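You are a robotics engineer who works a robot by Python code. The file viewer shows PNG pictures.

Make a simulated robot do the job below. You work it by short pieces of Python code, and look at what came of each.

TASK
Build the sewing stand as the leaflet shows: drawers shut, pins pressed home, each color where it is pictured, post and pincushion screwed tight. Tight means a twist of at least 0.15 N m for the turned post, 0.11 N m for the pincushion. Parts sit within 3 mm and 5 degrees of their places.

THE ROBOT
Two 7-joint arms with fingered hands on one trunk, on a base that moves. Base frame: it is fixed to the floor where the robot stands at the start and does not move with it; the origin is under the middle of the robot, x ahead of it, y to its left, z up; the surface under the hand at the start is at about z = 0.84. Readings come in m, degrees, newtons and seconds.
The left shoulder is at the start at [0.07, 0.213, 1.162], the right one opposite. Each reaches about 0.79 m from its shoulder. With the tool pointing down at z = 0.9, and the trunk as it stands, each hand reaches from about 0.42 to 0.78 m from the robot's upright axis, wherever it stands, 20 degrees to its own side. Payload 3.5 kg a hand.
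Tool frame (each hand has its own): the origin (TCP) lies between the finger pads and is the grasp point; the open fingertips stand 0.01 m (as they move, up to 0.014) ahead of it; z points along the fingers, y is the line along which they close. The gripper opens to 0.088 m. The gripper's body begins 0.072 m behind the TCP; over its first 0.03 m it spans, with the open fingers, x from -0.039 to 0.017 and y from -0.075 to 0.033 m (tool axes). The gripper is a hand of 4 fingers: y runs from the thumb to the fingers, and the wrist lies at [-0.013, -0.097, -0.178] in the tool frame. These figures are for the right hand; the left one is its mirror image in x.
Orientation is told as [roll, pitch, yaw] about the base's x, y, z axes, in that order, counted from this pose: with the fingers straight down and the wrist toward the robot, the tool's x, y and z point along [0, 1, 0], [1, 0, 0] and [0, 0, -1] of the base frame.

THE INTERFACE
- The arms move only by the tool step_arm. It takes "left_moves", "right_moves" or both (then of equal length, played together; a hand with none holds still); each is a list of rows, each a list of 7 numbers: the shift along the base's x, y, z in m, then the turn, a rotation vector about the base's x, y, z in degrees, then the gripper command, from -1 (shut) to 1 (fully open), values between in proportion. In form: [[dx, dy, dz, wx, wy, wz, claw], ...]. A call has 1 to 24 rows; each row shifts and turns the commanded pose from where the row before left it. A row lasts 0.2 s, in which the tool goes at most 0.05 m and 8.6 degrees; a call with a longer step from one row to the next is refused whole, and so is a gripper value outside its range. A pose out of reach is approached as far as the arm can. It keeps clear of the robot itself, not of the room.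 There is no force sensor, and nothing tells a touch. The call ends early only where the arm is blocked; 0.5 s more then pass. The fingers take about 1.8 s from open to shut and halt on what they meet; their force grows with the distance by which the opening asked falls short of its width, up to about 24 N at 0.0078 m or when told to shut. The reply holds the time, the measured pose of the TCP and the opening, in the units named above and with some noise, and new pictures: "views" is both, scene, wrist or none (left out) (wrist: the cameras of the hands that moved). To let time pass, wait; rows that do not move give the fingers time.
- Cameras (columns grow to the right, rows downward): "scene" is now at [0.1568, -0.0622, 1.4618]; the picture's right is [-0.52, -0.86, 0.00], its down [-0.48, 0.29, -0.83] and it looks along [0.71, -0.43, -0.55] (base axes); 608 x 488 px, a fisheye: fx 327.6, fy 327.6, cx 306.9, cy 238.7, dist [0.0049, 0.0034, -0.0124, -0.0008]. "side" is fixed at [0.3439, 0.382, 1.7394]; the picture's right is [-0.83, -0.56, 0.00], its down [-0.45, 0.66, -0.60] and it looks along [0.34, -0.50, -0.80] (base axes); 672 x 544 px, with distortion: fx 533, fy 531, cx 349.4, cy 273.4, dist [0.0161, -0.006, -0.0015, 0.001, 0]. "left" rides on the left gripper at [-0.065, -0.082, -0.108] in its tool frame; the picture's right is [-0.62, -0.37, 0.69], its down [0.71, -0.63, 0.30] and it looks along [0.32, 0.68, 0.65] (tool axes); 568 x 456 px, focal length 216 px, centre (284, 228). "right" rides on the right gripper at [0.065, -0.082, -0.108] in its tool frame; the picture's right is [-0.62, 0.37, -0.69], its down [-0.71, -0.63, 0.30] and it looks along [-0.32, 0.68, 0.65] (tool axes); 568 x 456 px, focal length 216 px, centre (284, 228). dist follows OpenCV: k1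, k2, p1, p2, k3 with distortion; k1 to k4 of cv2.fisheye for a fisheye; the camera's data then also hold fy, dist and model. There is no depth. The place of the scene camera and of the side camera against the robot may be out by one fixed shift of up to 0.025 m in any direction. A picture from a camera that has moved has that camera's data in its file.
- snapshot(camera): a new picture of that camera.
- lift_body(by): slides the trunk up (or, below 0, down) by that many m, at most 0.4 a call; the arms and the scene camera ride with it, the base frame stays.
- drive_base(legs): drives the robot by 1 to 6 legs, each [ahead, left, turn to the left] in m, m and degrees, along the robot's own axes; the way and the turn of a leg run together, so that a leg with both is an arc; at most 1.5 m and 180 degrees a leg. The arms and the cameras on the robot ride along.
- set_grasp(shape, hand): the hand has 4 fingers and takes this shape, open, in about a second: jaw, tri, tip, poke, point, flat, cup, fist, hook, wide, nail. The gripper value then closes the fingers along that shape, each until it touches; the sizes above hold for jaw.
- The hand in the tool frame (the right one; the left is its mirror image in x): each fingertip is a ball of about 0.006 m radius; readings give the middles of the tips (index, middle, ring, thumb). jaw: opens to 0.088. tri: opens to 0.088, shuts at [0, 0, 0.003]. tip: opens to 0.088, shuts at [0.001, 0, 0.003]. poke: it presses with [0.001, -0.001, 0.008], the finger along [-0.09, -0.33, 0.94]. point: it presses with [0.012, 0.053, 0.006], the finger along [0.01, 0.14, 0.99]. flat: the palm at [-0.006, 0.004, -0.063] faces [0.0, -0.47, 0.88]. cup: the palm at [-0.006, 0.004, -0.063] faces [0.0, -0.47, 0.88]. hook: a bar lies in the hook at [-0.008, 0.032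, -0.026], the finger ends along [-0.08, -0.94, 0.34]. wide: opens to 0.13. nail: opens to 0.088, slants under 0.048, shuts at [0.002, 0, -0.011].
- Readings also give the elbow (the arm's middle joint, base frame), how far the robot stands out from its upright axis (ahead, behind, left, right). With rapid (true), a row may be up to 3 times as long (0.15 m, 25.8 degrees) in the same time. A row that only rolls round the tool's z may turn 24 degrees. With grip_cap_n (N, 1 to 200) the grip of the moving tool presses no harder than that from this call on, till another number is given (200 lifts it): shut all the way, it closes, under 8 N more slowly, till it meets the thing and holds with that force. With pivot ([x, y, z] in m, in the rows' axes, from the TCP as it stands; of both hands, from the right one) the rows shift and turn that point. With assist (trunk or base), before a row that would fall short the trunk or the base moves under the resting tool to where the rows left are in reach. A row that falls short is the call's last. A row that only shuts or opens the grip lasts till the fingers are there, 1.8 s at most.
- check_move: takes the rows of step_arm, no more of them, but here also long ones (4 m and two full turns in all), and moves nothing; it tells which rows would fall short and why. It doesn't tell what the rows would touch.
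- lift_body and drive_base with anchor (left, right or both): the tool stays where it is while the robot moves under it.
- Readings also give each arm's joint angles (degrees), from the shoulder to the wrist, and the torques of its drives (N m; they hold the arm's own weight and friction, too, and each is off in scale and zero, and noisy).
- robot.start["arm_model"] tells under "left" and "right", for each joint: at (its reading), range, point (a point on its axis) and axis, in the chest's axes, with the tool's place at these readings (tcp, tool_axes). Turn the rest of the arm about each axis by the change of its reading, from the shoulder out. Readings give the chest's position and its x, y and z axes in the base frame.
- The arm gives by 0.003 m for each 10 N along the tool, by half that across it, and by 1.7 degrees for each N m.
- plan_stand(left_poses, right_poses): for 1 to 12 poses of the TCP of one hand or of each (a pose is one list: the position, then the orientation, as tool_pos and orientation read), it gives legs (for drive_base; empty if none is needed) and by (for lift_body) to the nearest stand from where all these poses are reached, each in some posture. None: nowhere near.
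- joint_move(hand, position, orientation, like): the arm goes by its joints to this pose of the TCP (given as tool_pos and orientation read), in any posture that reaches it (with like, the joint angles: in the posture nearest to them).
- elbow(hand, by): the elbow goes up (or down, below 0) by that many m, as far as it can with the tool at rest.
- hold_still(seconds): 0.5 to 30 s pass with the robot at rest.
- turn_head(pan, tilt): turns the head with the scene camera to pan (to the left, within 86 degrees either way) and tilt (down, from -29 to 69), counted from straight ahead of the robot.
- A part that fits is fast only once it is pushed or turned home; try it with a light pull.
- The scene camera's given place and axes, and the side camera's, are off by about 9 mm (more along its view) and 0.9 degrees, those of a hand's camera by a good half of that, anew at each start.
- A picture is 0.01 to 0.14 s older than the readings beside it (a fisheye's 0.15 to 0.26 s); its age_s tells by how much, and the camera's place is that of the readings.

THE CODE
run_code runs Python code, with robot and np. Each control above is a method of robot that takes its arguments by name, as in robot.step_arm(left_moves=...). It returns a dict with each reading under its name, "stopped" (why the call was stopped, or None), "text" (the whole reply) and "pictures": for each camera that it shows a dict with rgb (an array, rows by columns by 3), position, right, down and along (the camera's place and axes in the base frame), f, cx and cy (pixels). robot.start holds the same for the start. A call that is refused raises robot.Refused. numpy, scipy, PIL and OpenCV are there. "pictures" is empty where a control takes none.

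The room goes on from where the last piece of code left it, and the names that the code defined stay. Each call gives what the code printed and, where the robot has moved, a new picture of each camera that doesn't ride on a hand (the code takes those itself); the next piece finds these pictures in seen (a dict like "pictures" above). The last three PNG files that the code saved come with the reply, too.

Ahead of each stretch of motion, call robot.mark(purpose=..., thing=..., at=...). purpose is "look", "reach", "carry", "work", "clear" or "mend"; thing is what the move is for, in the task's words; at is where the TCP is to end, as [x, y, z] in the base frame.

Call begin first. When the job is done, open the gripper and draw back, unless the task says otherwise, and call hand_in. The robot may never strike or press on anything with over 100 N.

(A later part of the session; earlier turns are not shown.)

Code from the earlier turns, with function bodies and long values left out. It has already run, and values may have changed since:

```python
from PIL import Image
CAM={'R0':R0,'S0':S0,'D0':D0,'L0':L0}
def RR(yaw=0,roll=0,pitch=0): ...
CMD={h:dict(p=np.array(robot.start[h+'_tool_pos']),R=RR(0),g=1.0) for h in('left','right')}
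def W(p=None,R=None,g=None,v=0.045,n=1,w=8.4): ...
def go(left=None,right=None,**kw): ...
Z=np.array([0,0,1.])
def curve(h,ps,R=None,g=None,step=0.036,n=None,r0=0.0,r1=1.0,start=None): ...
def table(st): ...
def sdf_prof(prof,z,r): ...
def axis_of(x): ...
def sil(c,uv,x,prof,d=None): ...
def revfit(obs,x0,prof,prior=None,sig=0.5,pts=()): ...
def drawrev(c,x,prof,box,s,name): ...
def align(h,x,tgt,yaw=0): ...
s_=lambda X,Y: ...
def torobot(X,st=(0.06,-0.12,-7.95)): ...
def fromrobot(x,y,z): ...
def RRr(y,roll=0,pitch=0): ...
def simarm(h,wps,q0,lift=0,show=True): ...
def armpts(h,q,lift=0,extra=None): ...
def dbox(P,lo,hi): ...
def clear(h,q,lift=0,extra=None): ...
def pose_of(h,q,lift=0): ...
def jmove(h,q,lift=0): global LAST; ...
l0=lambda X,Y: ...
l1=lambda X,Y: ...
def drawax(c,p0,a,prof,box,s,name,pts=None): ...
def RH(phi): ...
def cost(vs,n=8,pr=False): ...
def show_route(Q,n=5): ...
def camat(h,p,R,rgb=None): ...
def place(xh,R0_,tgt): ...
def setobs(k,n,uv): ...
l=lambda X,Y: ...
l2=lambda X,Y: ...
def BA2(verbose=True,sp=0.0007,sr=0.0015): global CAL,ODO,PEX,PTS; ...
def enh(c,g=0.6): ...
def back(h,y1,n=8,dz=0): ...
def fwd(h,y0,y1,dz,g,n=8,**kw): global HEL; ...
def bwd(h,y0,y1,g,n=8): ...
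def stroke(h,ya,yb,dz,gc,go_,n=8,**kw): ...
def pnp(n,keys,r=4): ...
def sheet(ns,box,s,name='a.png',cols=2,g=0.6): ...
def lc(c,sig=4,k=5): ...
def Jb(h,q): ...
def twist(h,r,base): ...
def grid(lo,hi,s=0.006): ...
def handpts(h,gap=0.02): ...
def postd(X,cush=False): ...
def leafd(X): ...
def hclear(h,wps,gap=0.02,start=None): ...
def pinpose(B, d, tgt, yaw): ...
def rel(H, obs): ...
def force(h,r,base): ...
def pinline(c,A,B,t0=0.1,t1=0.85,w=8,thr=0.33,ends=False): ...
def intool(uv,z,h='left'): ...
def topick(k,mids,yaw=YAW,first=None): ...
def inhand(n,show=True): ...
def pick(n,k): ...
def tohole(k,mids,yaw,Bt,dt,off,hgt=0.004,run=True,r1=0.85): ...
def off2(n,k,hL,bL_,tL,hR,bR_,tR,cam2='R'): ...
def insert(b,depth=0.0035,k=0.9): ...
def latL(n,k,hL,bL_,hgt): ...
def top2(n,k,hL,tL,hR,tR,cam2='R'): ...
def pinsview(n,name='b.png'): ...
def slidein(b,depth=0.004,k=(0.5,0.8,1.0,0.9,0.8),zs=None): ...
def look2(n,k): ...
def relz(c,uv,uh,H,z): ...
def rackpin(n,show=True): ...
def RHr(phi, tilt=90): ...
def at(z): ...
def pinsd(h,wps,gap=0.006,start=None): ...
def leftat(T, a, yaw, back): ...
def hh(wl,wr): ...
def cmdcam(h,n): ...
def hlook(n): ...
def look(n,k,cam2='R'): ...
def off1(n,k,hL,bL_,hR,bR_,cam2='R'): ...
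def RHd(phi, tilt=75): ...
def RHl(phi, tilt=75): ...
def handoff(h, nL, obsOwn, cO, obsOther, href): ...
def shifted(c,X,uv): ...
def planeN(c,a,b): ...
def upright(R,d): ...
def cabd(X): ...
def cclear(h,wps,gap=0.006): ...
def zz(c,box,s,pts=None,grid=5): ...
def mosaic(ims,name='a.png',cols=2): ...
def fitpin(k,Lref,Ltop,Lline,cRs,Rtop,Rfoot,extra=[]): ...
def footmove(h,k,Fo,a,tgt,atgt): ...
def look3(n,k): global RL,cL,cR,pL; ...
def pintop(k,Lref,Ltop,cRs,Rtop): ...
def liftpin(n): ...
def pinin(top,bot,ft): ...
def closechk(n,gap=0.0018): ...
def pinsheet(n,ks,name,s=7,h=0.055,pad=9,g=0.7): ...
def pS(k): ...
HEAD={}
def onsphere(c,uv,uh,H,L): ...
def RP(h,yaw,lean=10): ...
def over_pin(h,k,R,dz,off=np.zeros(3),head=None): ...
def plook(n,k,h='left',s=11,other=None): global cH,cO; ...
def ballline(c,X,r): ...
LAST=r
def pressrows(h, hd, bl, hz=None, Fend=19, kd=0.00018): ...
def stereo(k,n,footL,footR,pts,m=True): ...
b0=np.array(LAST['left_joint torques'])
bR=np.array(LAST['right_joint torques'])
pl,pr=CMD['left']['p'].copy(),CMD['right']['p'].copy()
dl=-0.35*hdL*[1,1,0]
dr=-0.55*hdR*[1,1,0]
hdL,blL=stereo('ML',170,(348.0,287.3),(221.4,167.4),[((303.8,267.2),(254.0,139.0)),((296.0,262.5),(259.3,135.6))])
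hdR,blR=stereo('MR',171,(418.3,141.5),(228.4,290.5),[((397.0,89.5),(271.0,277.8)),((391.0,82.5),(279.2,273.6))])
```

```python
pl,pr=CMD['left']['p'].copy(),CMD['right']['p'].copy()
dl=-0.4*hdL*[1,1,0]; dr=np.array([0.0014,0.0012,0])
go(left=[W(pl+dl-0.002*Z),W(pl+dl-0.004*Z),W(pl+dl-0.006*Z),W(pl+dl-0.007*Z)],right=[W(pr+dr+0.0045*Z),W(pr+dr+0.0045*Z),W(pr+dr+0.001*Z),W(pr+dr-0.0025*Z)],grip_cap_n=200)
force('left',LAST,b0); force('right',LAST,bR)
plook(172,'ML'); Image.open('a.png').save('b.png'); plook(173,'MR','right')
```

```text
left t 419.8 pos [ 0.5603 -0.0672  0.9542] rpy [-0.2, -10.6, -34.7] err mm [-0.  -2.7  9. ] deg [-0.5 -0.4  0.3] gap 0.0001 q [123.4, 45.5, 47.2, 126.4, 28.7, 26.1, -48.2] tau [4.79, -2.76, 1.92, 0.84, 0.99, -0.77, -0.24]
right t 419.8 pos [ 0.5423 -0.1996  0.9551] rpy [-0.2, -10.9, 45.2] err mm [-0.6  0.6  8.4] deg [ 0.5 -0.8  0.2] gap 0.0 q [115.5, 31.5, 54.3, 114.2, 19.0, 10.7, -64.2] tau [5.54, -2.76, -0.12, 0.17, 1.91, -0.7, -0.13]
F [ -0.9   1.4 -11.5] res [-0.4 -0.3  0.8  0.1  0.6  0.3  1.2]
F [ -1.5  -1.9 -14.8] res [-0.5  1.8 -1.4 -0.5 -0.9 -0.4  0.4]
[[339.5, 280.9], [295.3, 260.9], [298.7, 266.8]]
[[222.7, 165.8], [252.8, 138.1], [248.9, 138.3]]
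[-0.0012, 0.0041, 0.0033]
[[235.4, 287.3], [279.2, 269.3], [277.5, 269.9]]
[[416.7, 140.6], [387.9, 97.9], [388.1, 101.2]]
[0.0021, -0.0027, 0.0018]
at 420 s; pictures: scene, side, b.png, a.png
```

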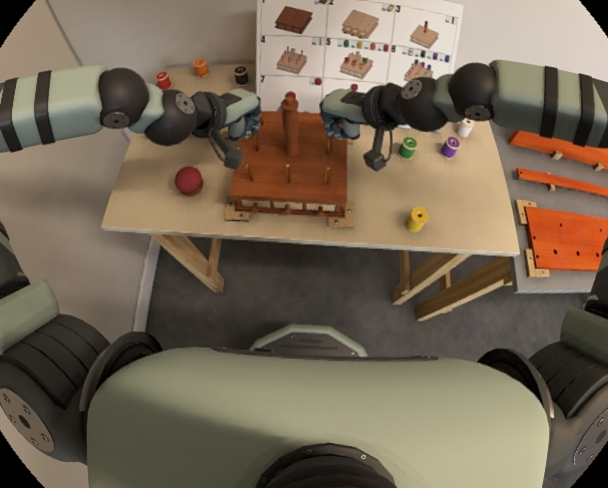

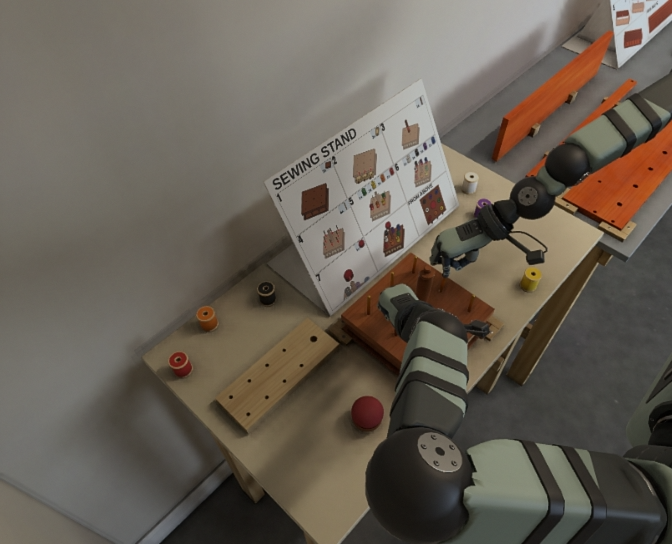

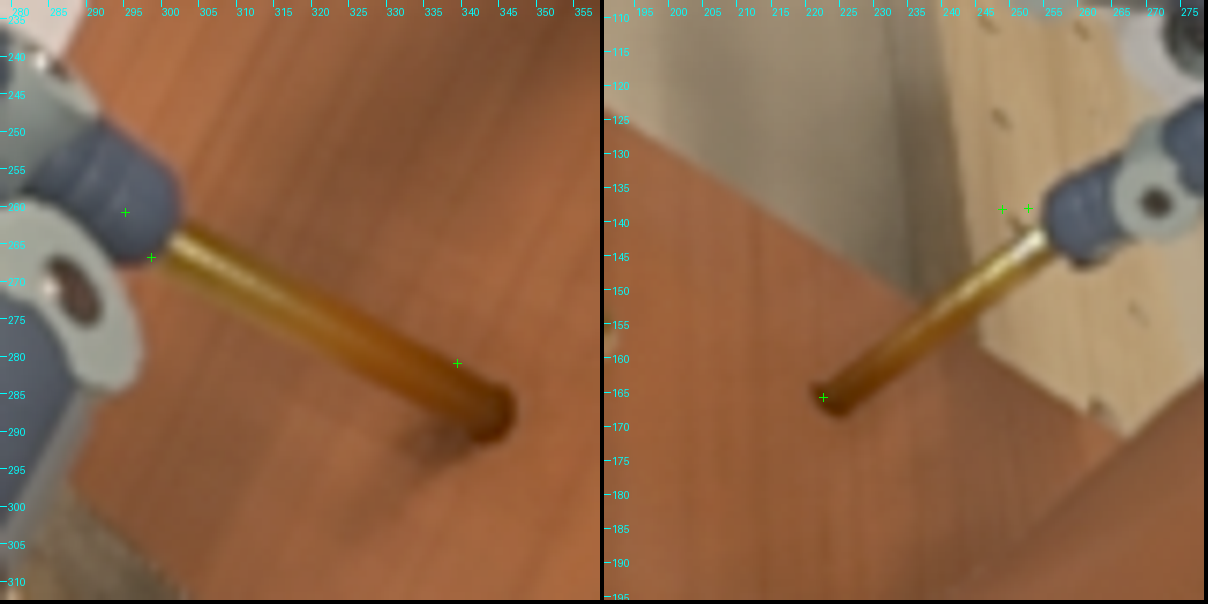

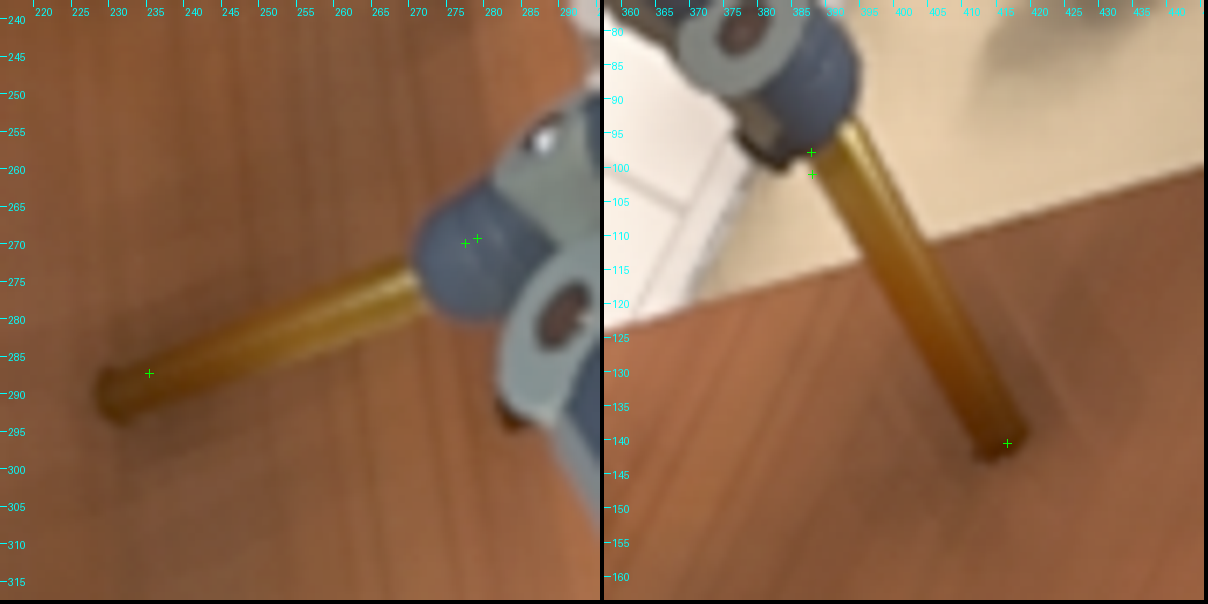

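```python
hdL,blL=stereo('ML',172,(343.8,287.5),(224.0,166.0),[((302.2,265.0),(255.0,142.6)),((294.0,259.5),(260.8,139.8))])
hdR,blR=stereo('MR',173,(415.6,140.2),(231.0,290.2),[((391.3,96.8),(271.2,275.3)),((386.0,88.8),(279.2,271.4))])
```

```text
ML [ 2.3 -2.4 45. ] [array([-0.1, -0. ]), array([-0., -0.])]
ML [ 3.7 -3.5 51.8] [array([0.4, 0.2]), array([ 0.3, -0.1])]
MR [-1.7 -1.6 45. ] [array([-0., -0.]), array([-0., -0.])]
MR [-1.9 -1.2 52.5] [array([-0., -0.]), array([-0., -0.])]
at 420 s; pictures: none, as the robot has not moved
```

```python
pl,pr=CMD['left']['p'].copy(),CMD['right']['p'].copy()
dl=-0.3*hdL*[1,1,0]; dr=-0.3*hdR*[1,1,0]
go(left=[W(pl+dl-0.0025*Z),W(pl+dl-0.0025*Z),W(pl+dl+0.005*Z),W(pl+dl+0.03*Z)],right=[W(pr+dr-0.001*Z),W(pr+dr-0.001*Z),W(pr+dr+0.005*Z),W(pr+dr+0.028*Z)],grip_cap_n=200,quiet=True)
RpL=RP('left',-72,8); phL=over_pin('left','BL',RpL,0.005,np.array([-0.0005,0.001,-0.001]))
RpR=RP('right',58,8); phR=over_pin('right','BR',RpR,0.005,np.array([0,0,0.001]))
wl=curve('left',[(CMD['left']['p']+phL)/2+[0,0.006,0.006],phL+0.004*Z],RpL,step=0.03)+[W(phL)]
wr=curve('right',[(CMD['right']['p']+phR)/2+[0,-0.003,0.006],phR+0.004*Z],RpR,step=0.03)+[W(phR)]
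hclear('left',wl,0.0); hclear('right',wr,0.0); hh(wl,wr)
robot.mark(purpose='reach',thing='pin',at=[float(v) for v in phL-0.005*Z])
go(left=wl,right=wr,grip_cap_n=200)
plook(174,'BL'); Image.open('a.png').save('b.png'); plook(175,'BR','right')
Image.fromarray(np.hstack([CAM['L174']['rgb'],CAM['R174']['rgb']])).save('c.png')
```

```text
post [32 39 47 53 57 57] leaflet min 99
post [23 40 53 53] leaflet min 98
hands [62 61 59 54 49 48]
left t 423.1 pos [ 0.627  -0.0756  0.9713] rpy [0.0, -8.1, -72.0] err mm [ 0.1 -0.   1.4] deg [-0.1 -0.   0. ] gap 0.0001 q [119.2, 39.9, 46.3, 94.3, 15.8, -23.3, -84.6] tau [12.4, -1.52, 7.3, -1.3, -1.0, 0.0, -0.01]
right t 423.1 pos [ 0.6049 -0.2074  0.9612] rpy [-0.1, -8.2, 58.0] err mm [-1.6  0.6 -3.8] deg [ 0.1 -0.2 -0. ] gap 0.0 q [113.2, 25.4, 54.0, 91.8, 16.5, -14.8, -76.6] tau [13.65, -1.12, 5.79, -2.21, -1.14, -0.07, 0.05]
[[353.6, 285.9], [308.8, 268.4], [296.1, 263.8]]
[[244.6, 180.5], [278.9, 153.4], [287.9, 145.0]]
[-0.0023, 0.001, 0.0031]
[[228.6, 291.3], [267.6, 273.9], [283.1, 268.0]]
[[340.2, 173.0], [313.6, 148.5], [303.5, 139.5]]
[0.0024, 0.0001, 0.0019]
at 423 s; pictures: scene, side, b.png, a.png, c.png
```

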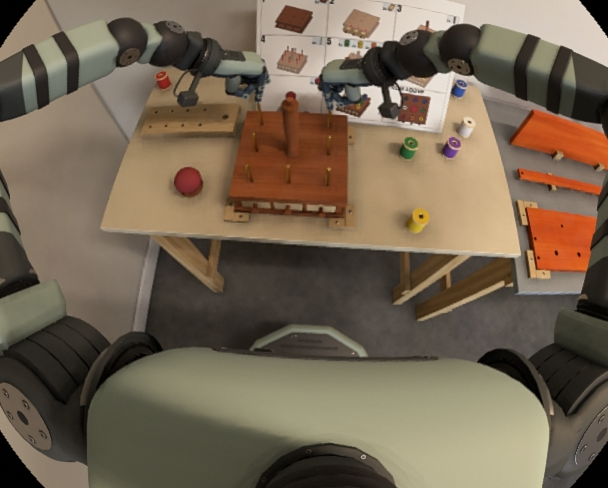

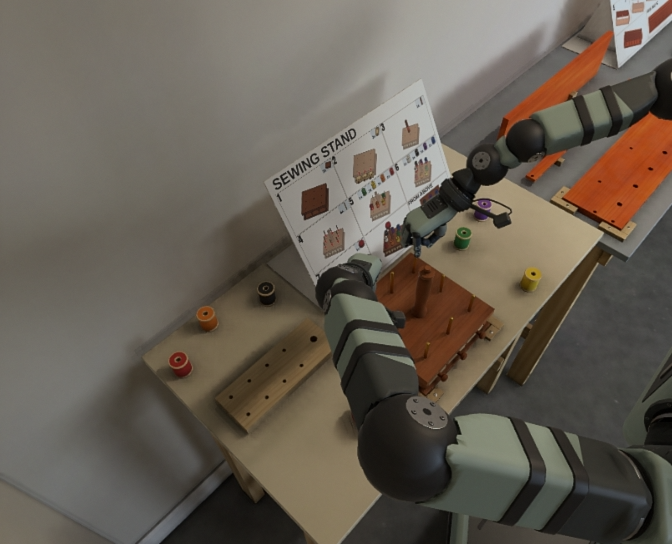

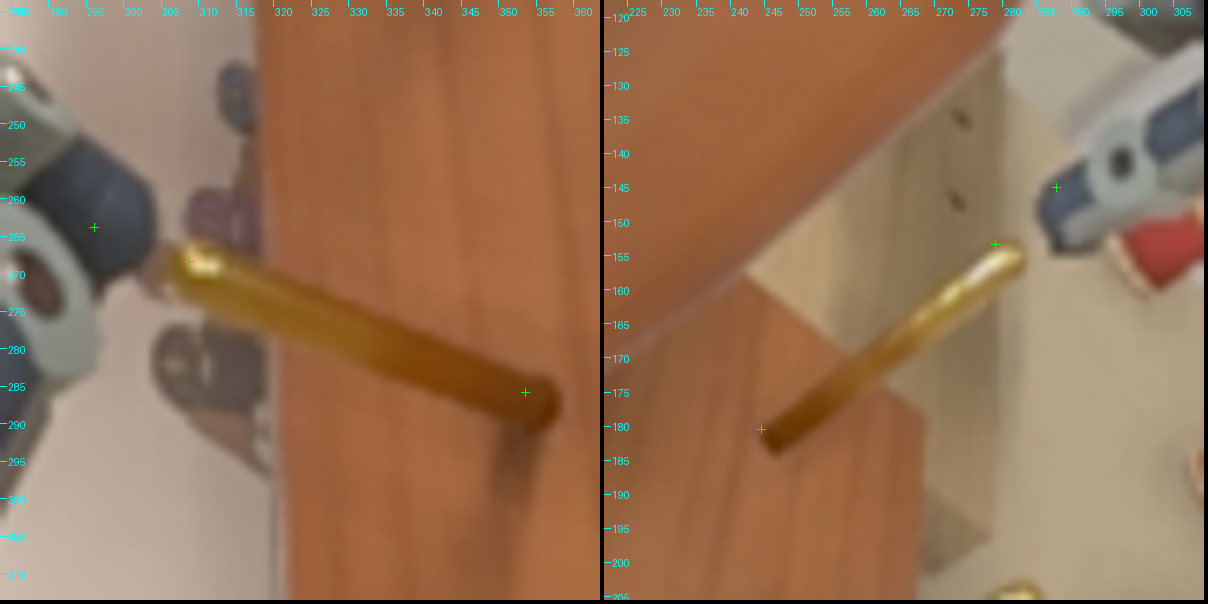

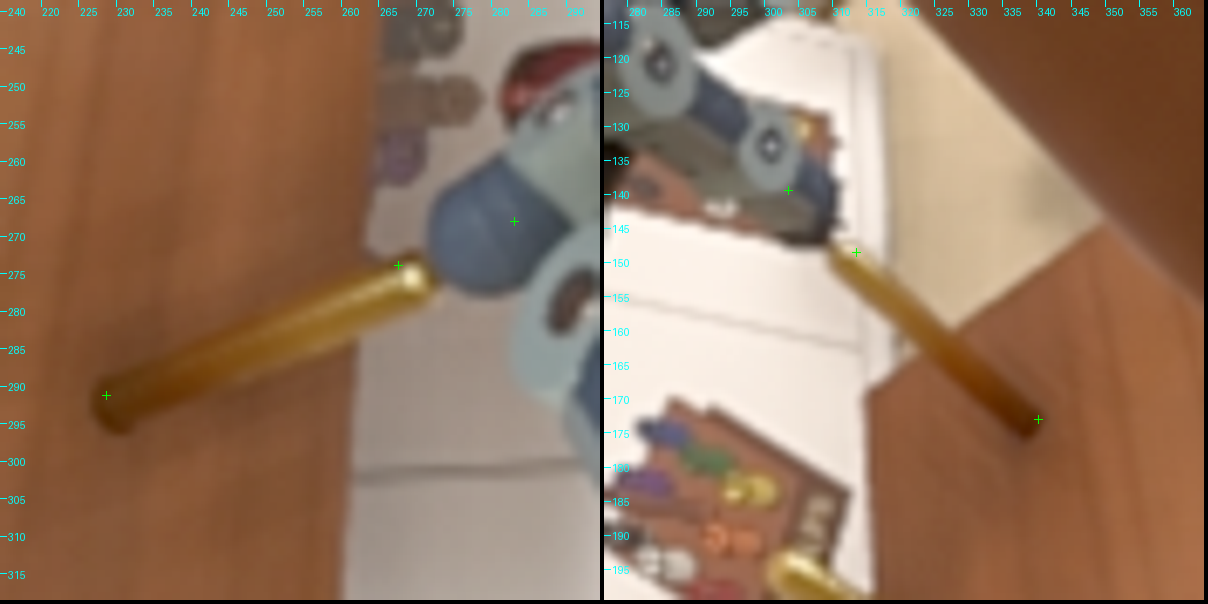

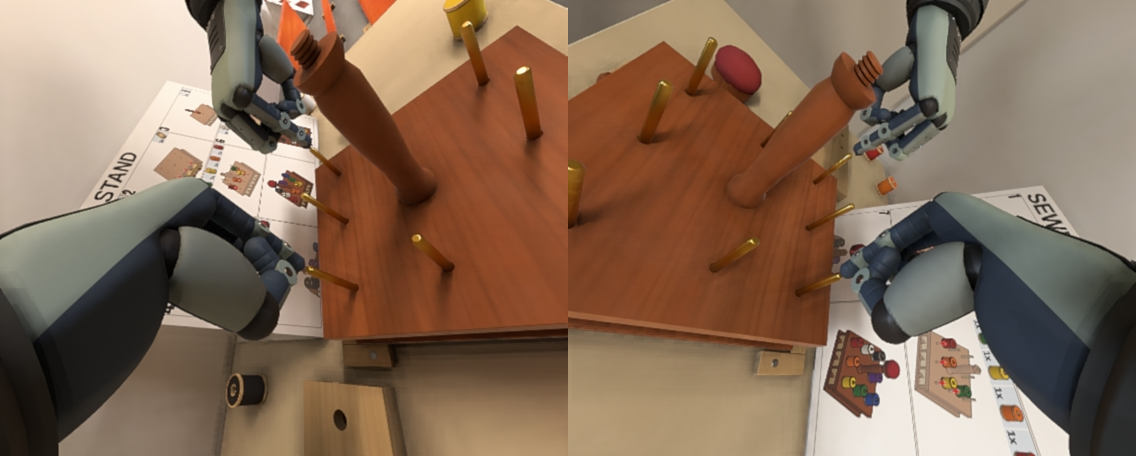

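```python
hdL,blL=stereo('BL',174,(355.0,287.3),(246.6,181.8),[((309.8,269.8),(280.8,155.3)),((296.0,262.8),(289.8,149.6))]); print(np.round((blL-hdL)*1000,1))
hdR,blR=stereo('BR',175,(338.2,173.7),(229.8,292.6),[((311.8,149.4),(268.8,276.3)),((306.3,142.3),(280.3,269.4))]); print(np.round((blR-hdR)*1000,1))
pinsheet('L174',['ML','BM','FM'],'a.png',6,h=0.048); pinsheet('R174',['MR','BM','FM'],'b.png',6,h=0.048)
```

```text
BL [ 1.1  0.7 54.4] [array([0.4, 0. ]), array([0.2, 0. ])]
BL [ 1.6 -0.8 66.6] [array([0.9, 0.1]), array([0.6, 0. ])]
[ 0.5 -1.4 12.2]
BR [-0.9  0.9 47.1] [array([0.1, 0. ]), array([ 0.1, -0. ])]
BR [-2.3  2.4 58.6] [array([-0.8, -0. ]), array([-1.1, -0.1])]
[-1.5  1.5 11.5]
at 423 s; pictures: a.png, b.png
```

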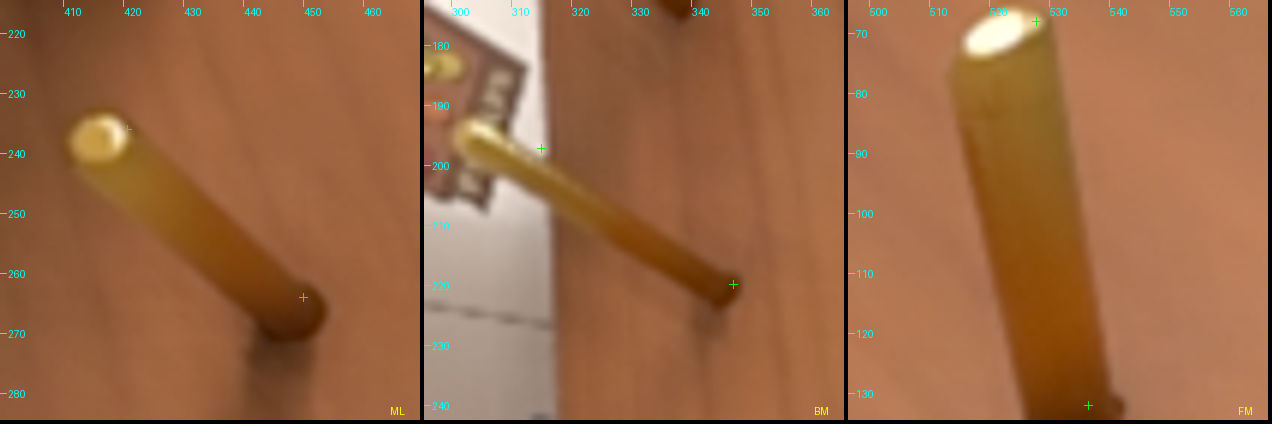

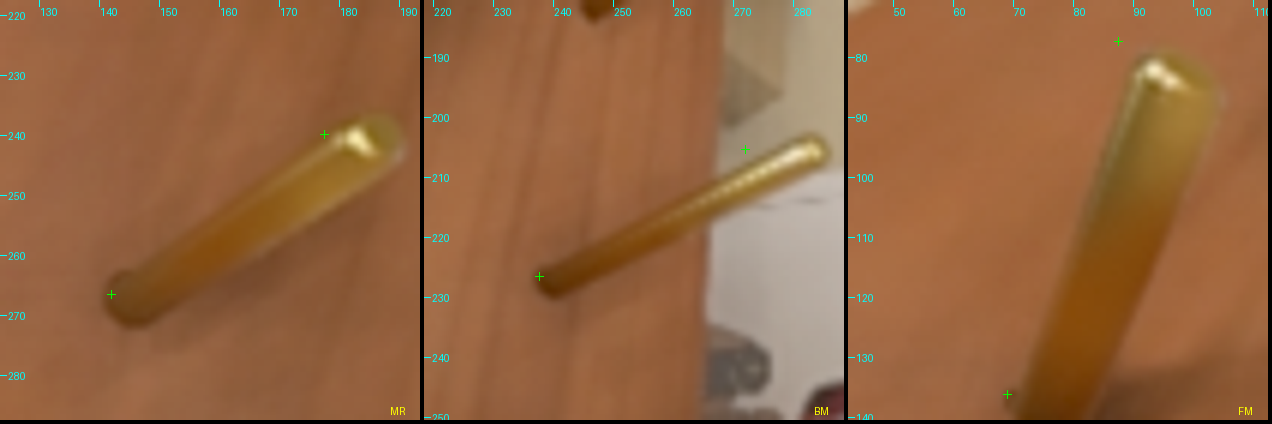

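```python
def pressrows(h,hd,bl,hz=None,Fend=15,cy=0.0011):
    p0,R=CMD[h]['p'].copy(),CMD[h]['R']; y=R[:,1]*[1,1,0]; y/=np.linalg.norm(y)
    gap=(bl-hd)[2]-0.009; c=(hd-bl)*[1,1,0]+0.0002*y
    trav=(hd[2] if hz is None else hz)-0.046; S=trav+0.0075+(Fend-11)/2100
    pc=p0+c-gap*Z; out=[W(pc+0.0005*Z)]; n=int(np.ceil(S/0.004))
    for s in np.linspace(0,S,n+1)[1:]:
        f=min(1,s/0.006); out.append(W(pc-s*Z-hd*[1,1,0]*f-cy*f*y))
    return out
b0=np.array(LAST['left_joint torques']); bR=np.array(LAST['right_joint torques'])
wl=pressrows('left',hdL,blL); wr=pressrows('right',hdR,blR)
robot.mark(purpose='work',thing='pin',at=[float(v) for v in wl[-1]['p']+0.009*Z])
go(left=wl,right=wr,grip_cap_n=200)
force('left',LAST,b0); force('right',LAST,bR); HEAD['BL']=np.array([0,0,0.047]); HEAD['BR']=np.array([0,0,0.047])
plook(176,'BL'); Image.open('a.png').save('b.png'); plook(177,'BR','right')
```

```text
left t 424.7 pos [ 0.6245 -0.0769  0.9549] rpy [0.3, -8.6, -72.0] err mm [-0.5 -3.   6. ] deg [-0.5 -0.5  0. ] gap 0.0001 q [116.2, 40.5, 47.4, 94.3, 15.5, -21.6, -86.4] tau [7.79, -2.25, 3.13, 0.17, 0.75, 0.1, -0.18]
right t 424.7 pos [ 0.6073 -0.2109  0.9553] rpy [-0.3, -8.6, 57.9] err mm [-1.   0.3  3.3] deg [ 0.4 -0.6 -0.1] gap 0.0 q [112.0, 25.2, 53.5, 90.3, 15.4, -15.1, -77.6] tau [10.1, -2.02, 2.73, -1.36, 0.29, -0.26, 0.02]
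F [  0.6  -0.  -11. ] res [-1.1  0.7  0.3 -1.  -0.1  0.   1.5]
F [-0.5 -0.5 -7.6] res [-0.4  1.   0.   0.7 -0.4 -0.1 -1. ]
[[337.6, 280.5], [295.1, 262.7], [298.0, 266.4]]
[[245.8, 175.2], [275.4, 151.6], [273.7, 148.5]]
[-0.0021, -0.0029, 0.0015]
[[234.1, 284.1], [275.8, 267.8], [279.8, 268.9]]
[[328.5, 168.5], [299.1, 143.3], [296.3, 141.3]]
[0.0024, 0.0001, 0.0019]
at 425 s; pictures: scene, side, b.png, a.png
```

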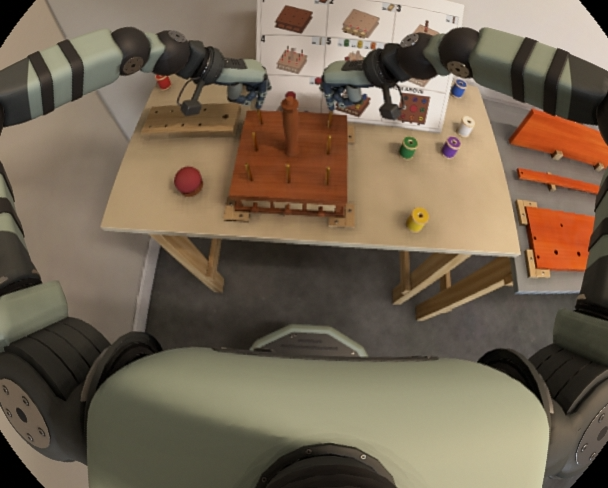

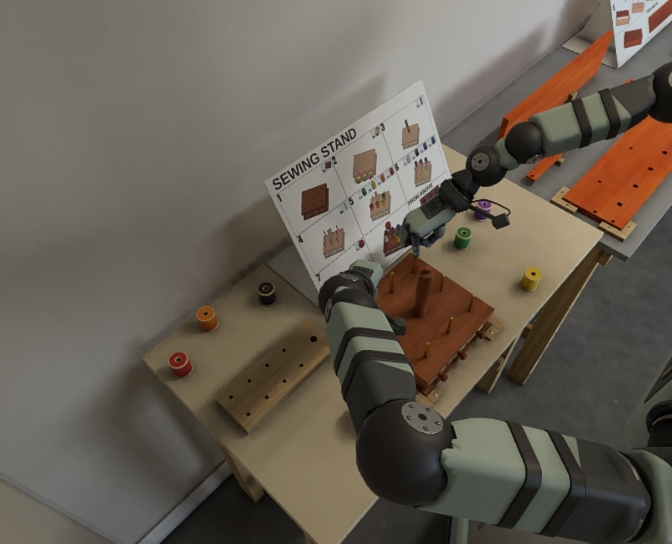

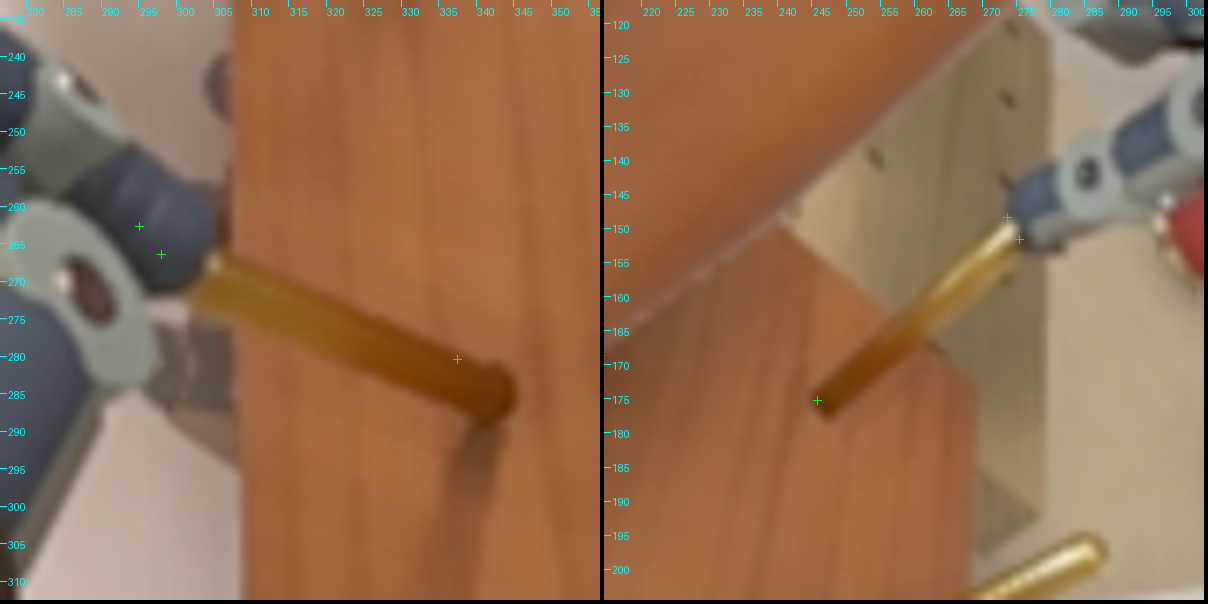

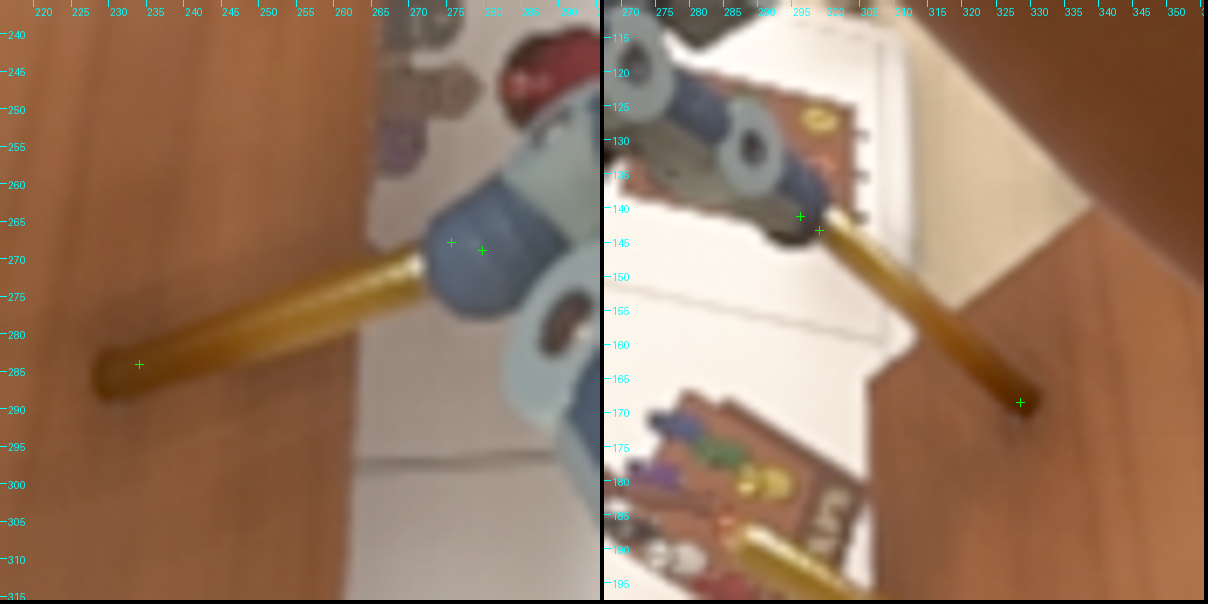

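```python
hdL,blL=stereo('BL',176,(342.0,285.2),(247.0,175.8),[((304.6,269.3),(274.8,151.3)),((297.3,263.6),(279.0,147.6))])
hdR,blR=stereo('BR',177,(329.0,168.2),(230.6,285.4),[((300.5,142.7),(271.0,271.4)),((295.5,138.5),(280.2,269.2))])
pl,pr=CMD['left']['p'].copy(),CMD['right']['p'].copy()
dl=-0.4*hdL*[1,1,0]; dr=-0.4*hdR*[1,1,0]
go(left=[W(pl+dl-0.002*Z),W(pl+dl-0.004*Z)],right=[W(pr+dr-0.0025*Z),W(pr+dr-0.005*Z)],grip_cap_n=200)
force('left',LAST,b0); force('right',LAST,bR)
plook(178,'BL'); Image.open('a.png').save('b.png'); plook(179,'BR','right')
```

```text
BL [-1.7  1.3 45.5] [array([-0.7, -0. ]), array([-0.4, -0. ])]
BL [-2.7 -0.1 52.7] [array([-0.2, -0. ]), array([-0.1, -0. ])]
BR [-0.4 -1.3 45.8] [array([0., 0.]), array([ 0.1, -0. ])]
BR [ 0.2 -1.7 53. ] [array([-0.5,  0. ]), array([-0.8, -0. ])]
left t 425.9 pos [ 0.6262 -0.0785  0.9559] rpy [0.4, -8.8, -72.1] err mm [ 0.5 -4.1 11. ] deg [-0.6 -0.6 -0. ] gap 0.0001 q [115.7, 40.2, 47.4, 93.8, 14.9, -21.6, -86.5] tau [5.84, -1.77, 1.25, 0.22, 1.53, 0.01, -0.25]
right t 425.9 pos [ 0.6096 -0.2101  0.9552] rpy [-0.6, -8.9, 57.9] err mm [1.1 0.6 8.2] deg [ 0.4 -1.  -0.2] gap 0.0 q [111.7, 25.1, 53.4, 89.9, 15.0, -15.1, -77.9] tau [7.7, -2.45, 1.1, -0.17, 1.16, -0.36, -0.04]
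F [  0.1   1.4 -14.2] res [-0.7  0.3  0.8 -0.5  0.4  0.6  2.2]
F [ -0.6  -0.4 -12.7] res [-0.7  0.9 -0.7 -0.3 -0.7 -0.5 -0.4]
[[337.4, 280.5], [294.2, 262.4], [300.6, 267.6]]
[[246.3, 175.4], [276.0, 152.0], [272.0, 151.7]]
[-0.0024, -0.0003, 0.0022]
[[235.3, 283.9], [278.0, 267.2], [276.9, 269.6]]
[[332.5, 168.3], [303.0, 142.8], [303.6, 144.2]]
[0.0017, -0.0013, 0.0011]
at 426 s; pictures: scene, side, b.png, a.png
```

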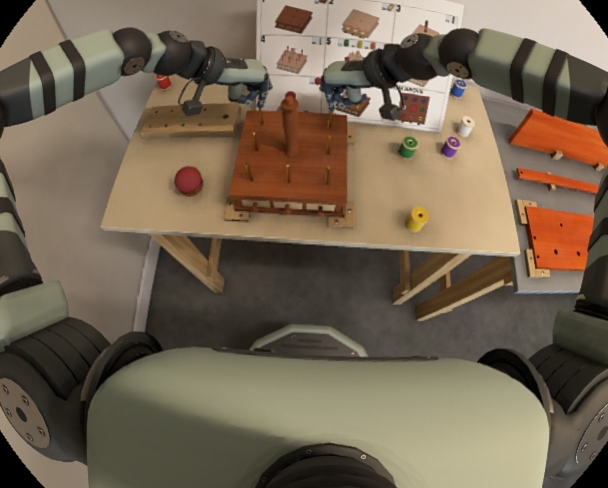

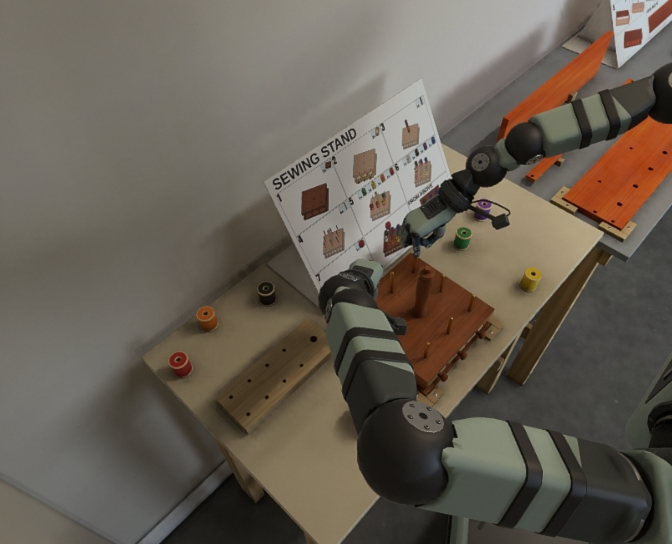

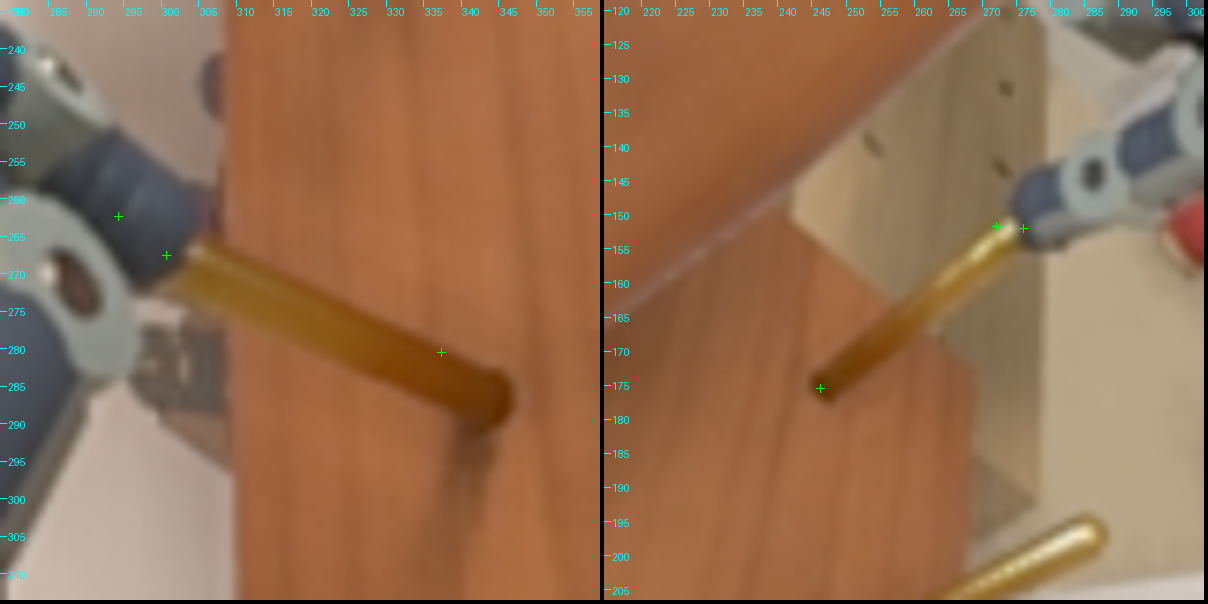

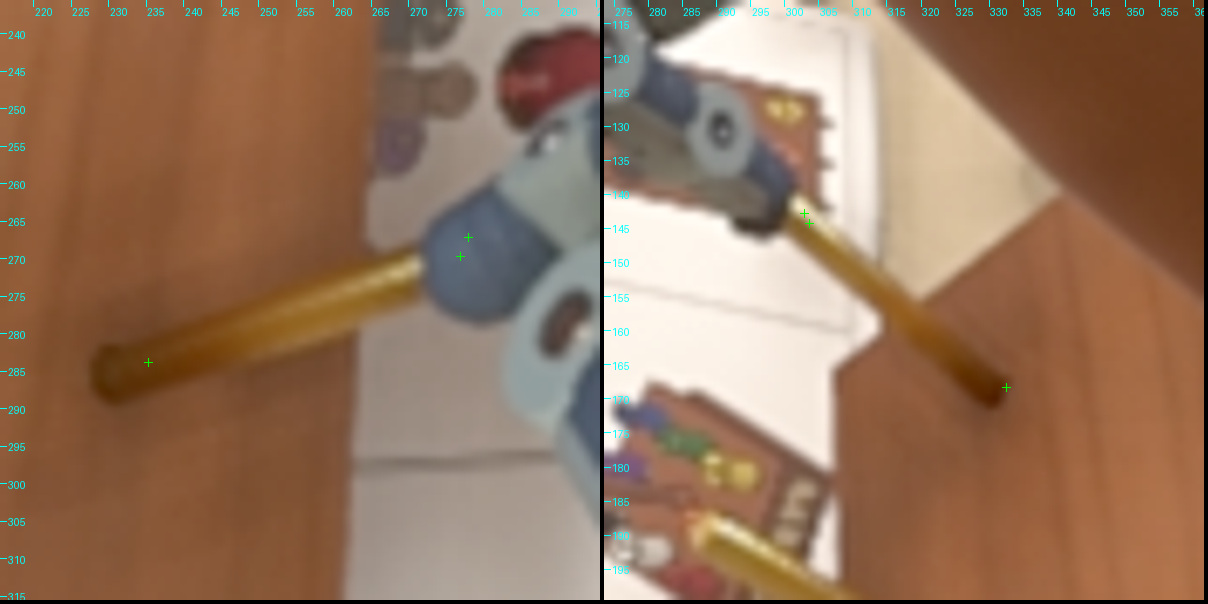

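```python
pl,pr=CMD['left']['p'].copy(),CMD['right']['p'].copy()
go(left=[W(pl+0.007*Z),W(pl+0.018*Z),W(pl+0.033*Z)],right=[W(pr+0.006*Z),W(pr+0.016*Z),W(pr+0.028*Z)],grip_cap_n=200,quiet=True)
RpL=RP('left',-88,8); HEAD['BM']=np.array([0.0025,-0.0015,0.055]); phL=over_pin('left','BM',RpL,0.005,np.array([-0.0008,0.0018,-0.001]))
wl=curve('left',[(CMD['left']['p']+phL)/2+[0.002,0,0.005],phL+0.004*Z],RpL,step=0.022)+[W(phL)]
GH=np.array([0.5767,-0.3727,0.935])
wr=curve('right',[np.array([0.595,-0.27,0.98]),np.array([0.58,-0.35,0.96]),GH],RR(60),step=0.04)
hclear('left',wl,0.0); hclear('right',wr,0.05); hh(wl,wr)
robot.mark(purpose='reach',thing='pin',at=[float(v) for v in phL-0.005*Z])
go(left=wl,right=wr,grip_cap_n=200)
plook(180,'BM')
Image.fromarray(np.hstack([CAM['L180']['rgb'],CAM['R180']['rgb']])).save('c.png')
```

```text
post [50 44 38 35 35] leaflet min 98
post [ 64  80 107 137 158 172] leaflet min 81
hands [ 59  69  84 105 129 144]
left t 430.2 pos [ 0.6189 -0.1446  0.9706] rpy [-0.2, -8.0, -87.9] err mm [-0.4 -1.7  0.4] deg [-0.   0.2  0.1] gap 0.0001 q [114.5, 27.8, 49.2, 83.3, 12.6, -35.6, -89.5] tau [14.41, 0.08, 7.08, -1.43, -0.94, -0.1, -0.07]
right t 430.2 pos [ 0.5748 -0.3739  0.9328] rpy [-0.1, -0.2, 60.0] err mm [-1.9 -1.2 -2.2] deg [ 0.1 -0.2 -0. ] gap 0.0 q [119.2, 39.5, 40.0, 90.7, 18.7, -29.3, -92.6] tau [13.03, -3.57, 5.76, -2.6, -0.92, -0.15, 0.05]
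[[355.7, 287.2], [307.6, 268.8], [295.7, 264.5]]
[[291.7, 109.4], [326.9, 80.9], [335.8, 70.9]]
[-0.0017, 0.0004, 0.0029]
at 430 s; pictures: scene, side, a.png, c.png
```

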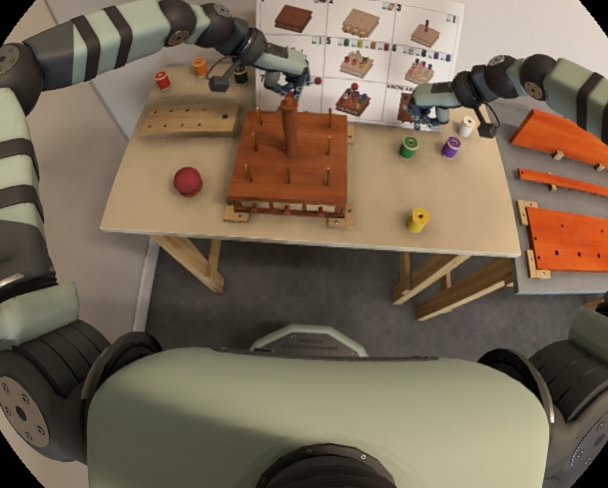

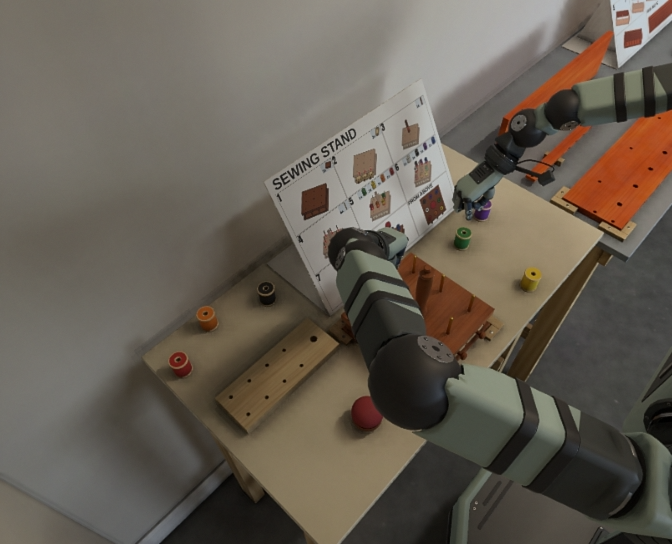

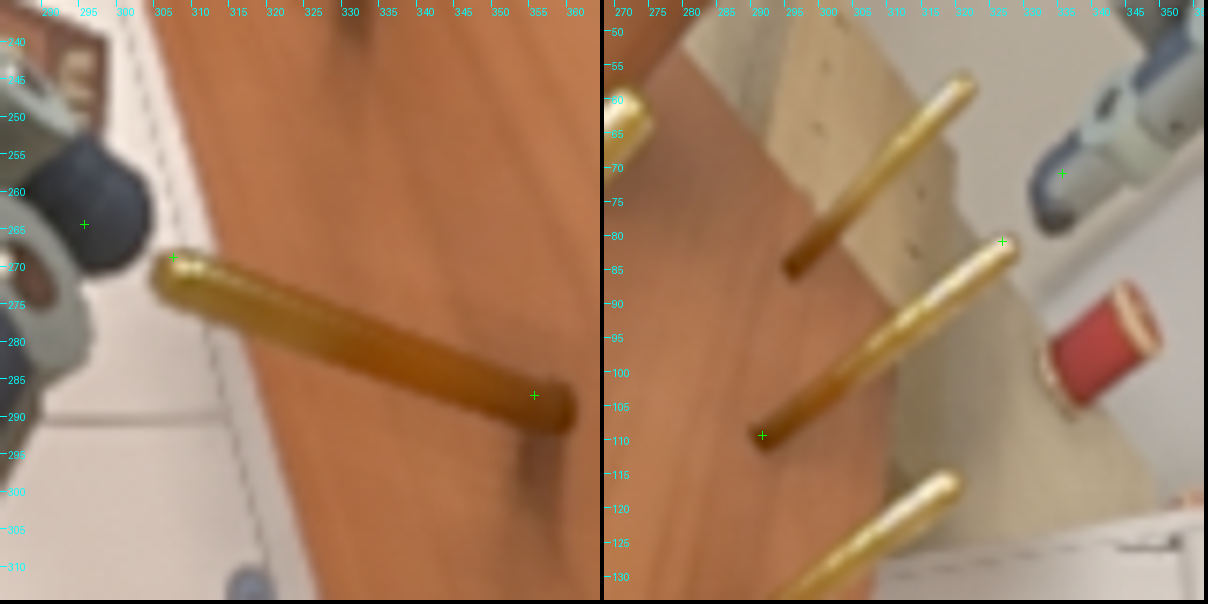

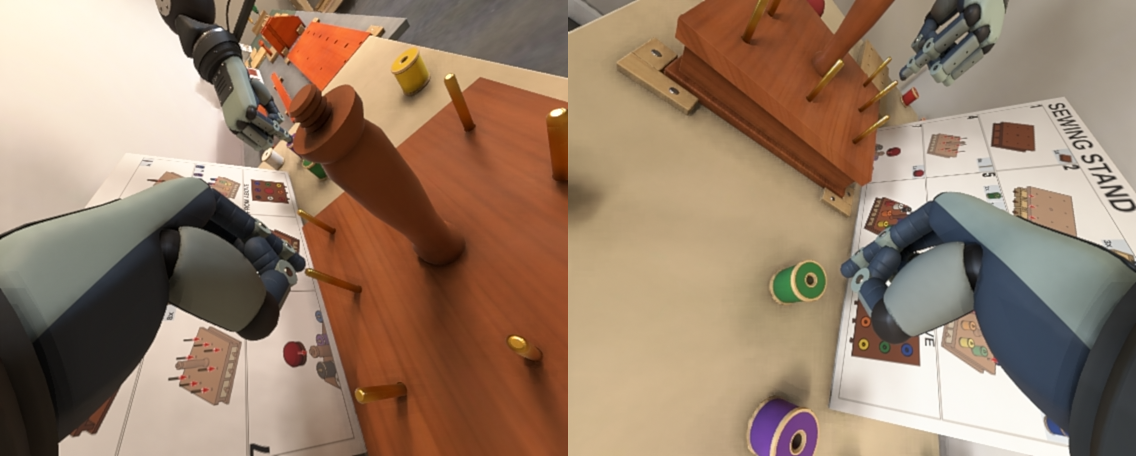

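```python
hdL,blL=stereo('BM',180,(358.0,289.0),(292.2,109.4),[((309.0,271.3),(327.0,82.2)),((296.0,262.8),(335.6,74.6))]); print(np.round((blL-hdL)*1000,1))
b0=np.array(LAST['left_joint torques'])
wl=pressrows('left',hdL,blL,Fend=17)
robot.mark(purpose='work',thing='pin',at=[float(v) for v in wl[-1]['p']+0.009*Z])
go(left=wl,grip_cap_n=200)
force('left',LAST,b0); HEAD['BM']=np.array([0,0,0.047]); plook(181,'BM')
```

```text
BM [ 3.5 -2.  54.2] [array([ 0.7, -0.1]), array([0.4, 0.1])]
BM [ 2.6 -4.  66.7] [array([ 0.9, -0.1]), array([0.5, 0.1])]
[-0.9 -2.  12.5]
left t 431.8 pos [ 0.6201 -0.1389  0.9575] rpy [0.2, -8.4, -88.1] err mm [ 3.5 -0.9  9.3] deg [-0.4 -0.2 -0.1] gap 0.0001 q [112.9, 28.4, 48.2, 83.4, 11.0, -34.6, -90.8] tau [8.13, -1.46, 2.54, 0.46, 0.92, 0.12, -0.16]
F [  0.3  -1.1 -13.8] res [-0.7  0.8  0.1 -0.  -0.4 -0.4 -0.7]
[[338.5, 277.1], [296.5, 258.9], [301.0, 264.2]]
[[289.5, 110.3], [317.4, 84.7], [316.0, 82.1]]
[-0.0032, -0.0015, 0.0016]
at 432 s; pictures: scene, side, a.png
```

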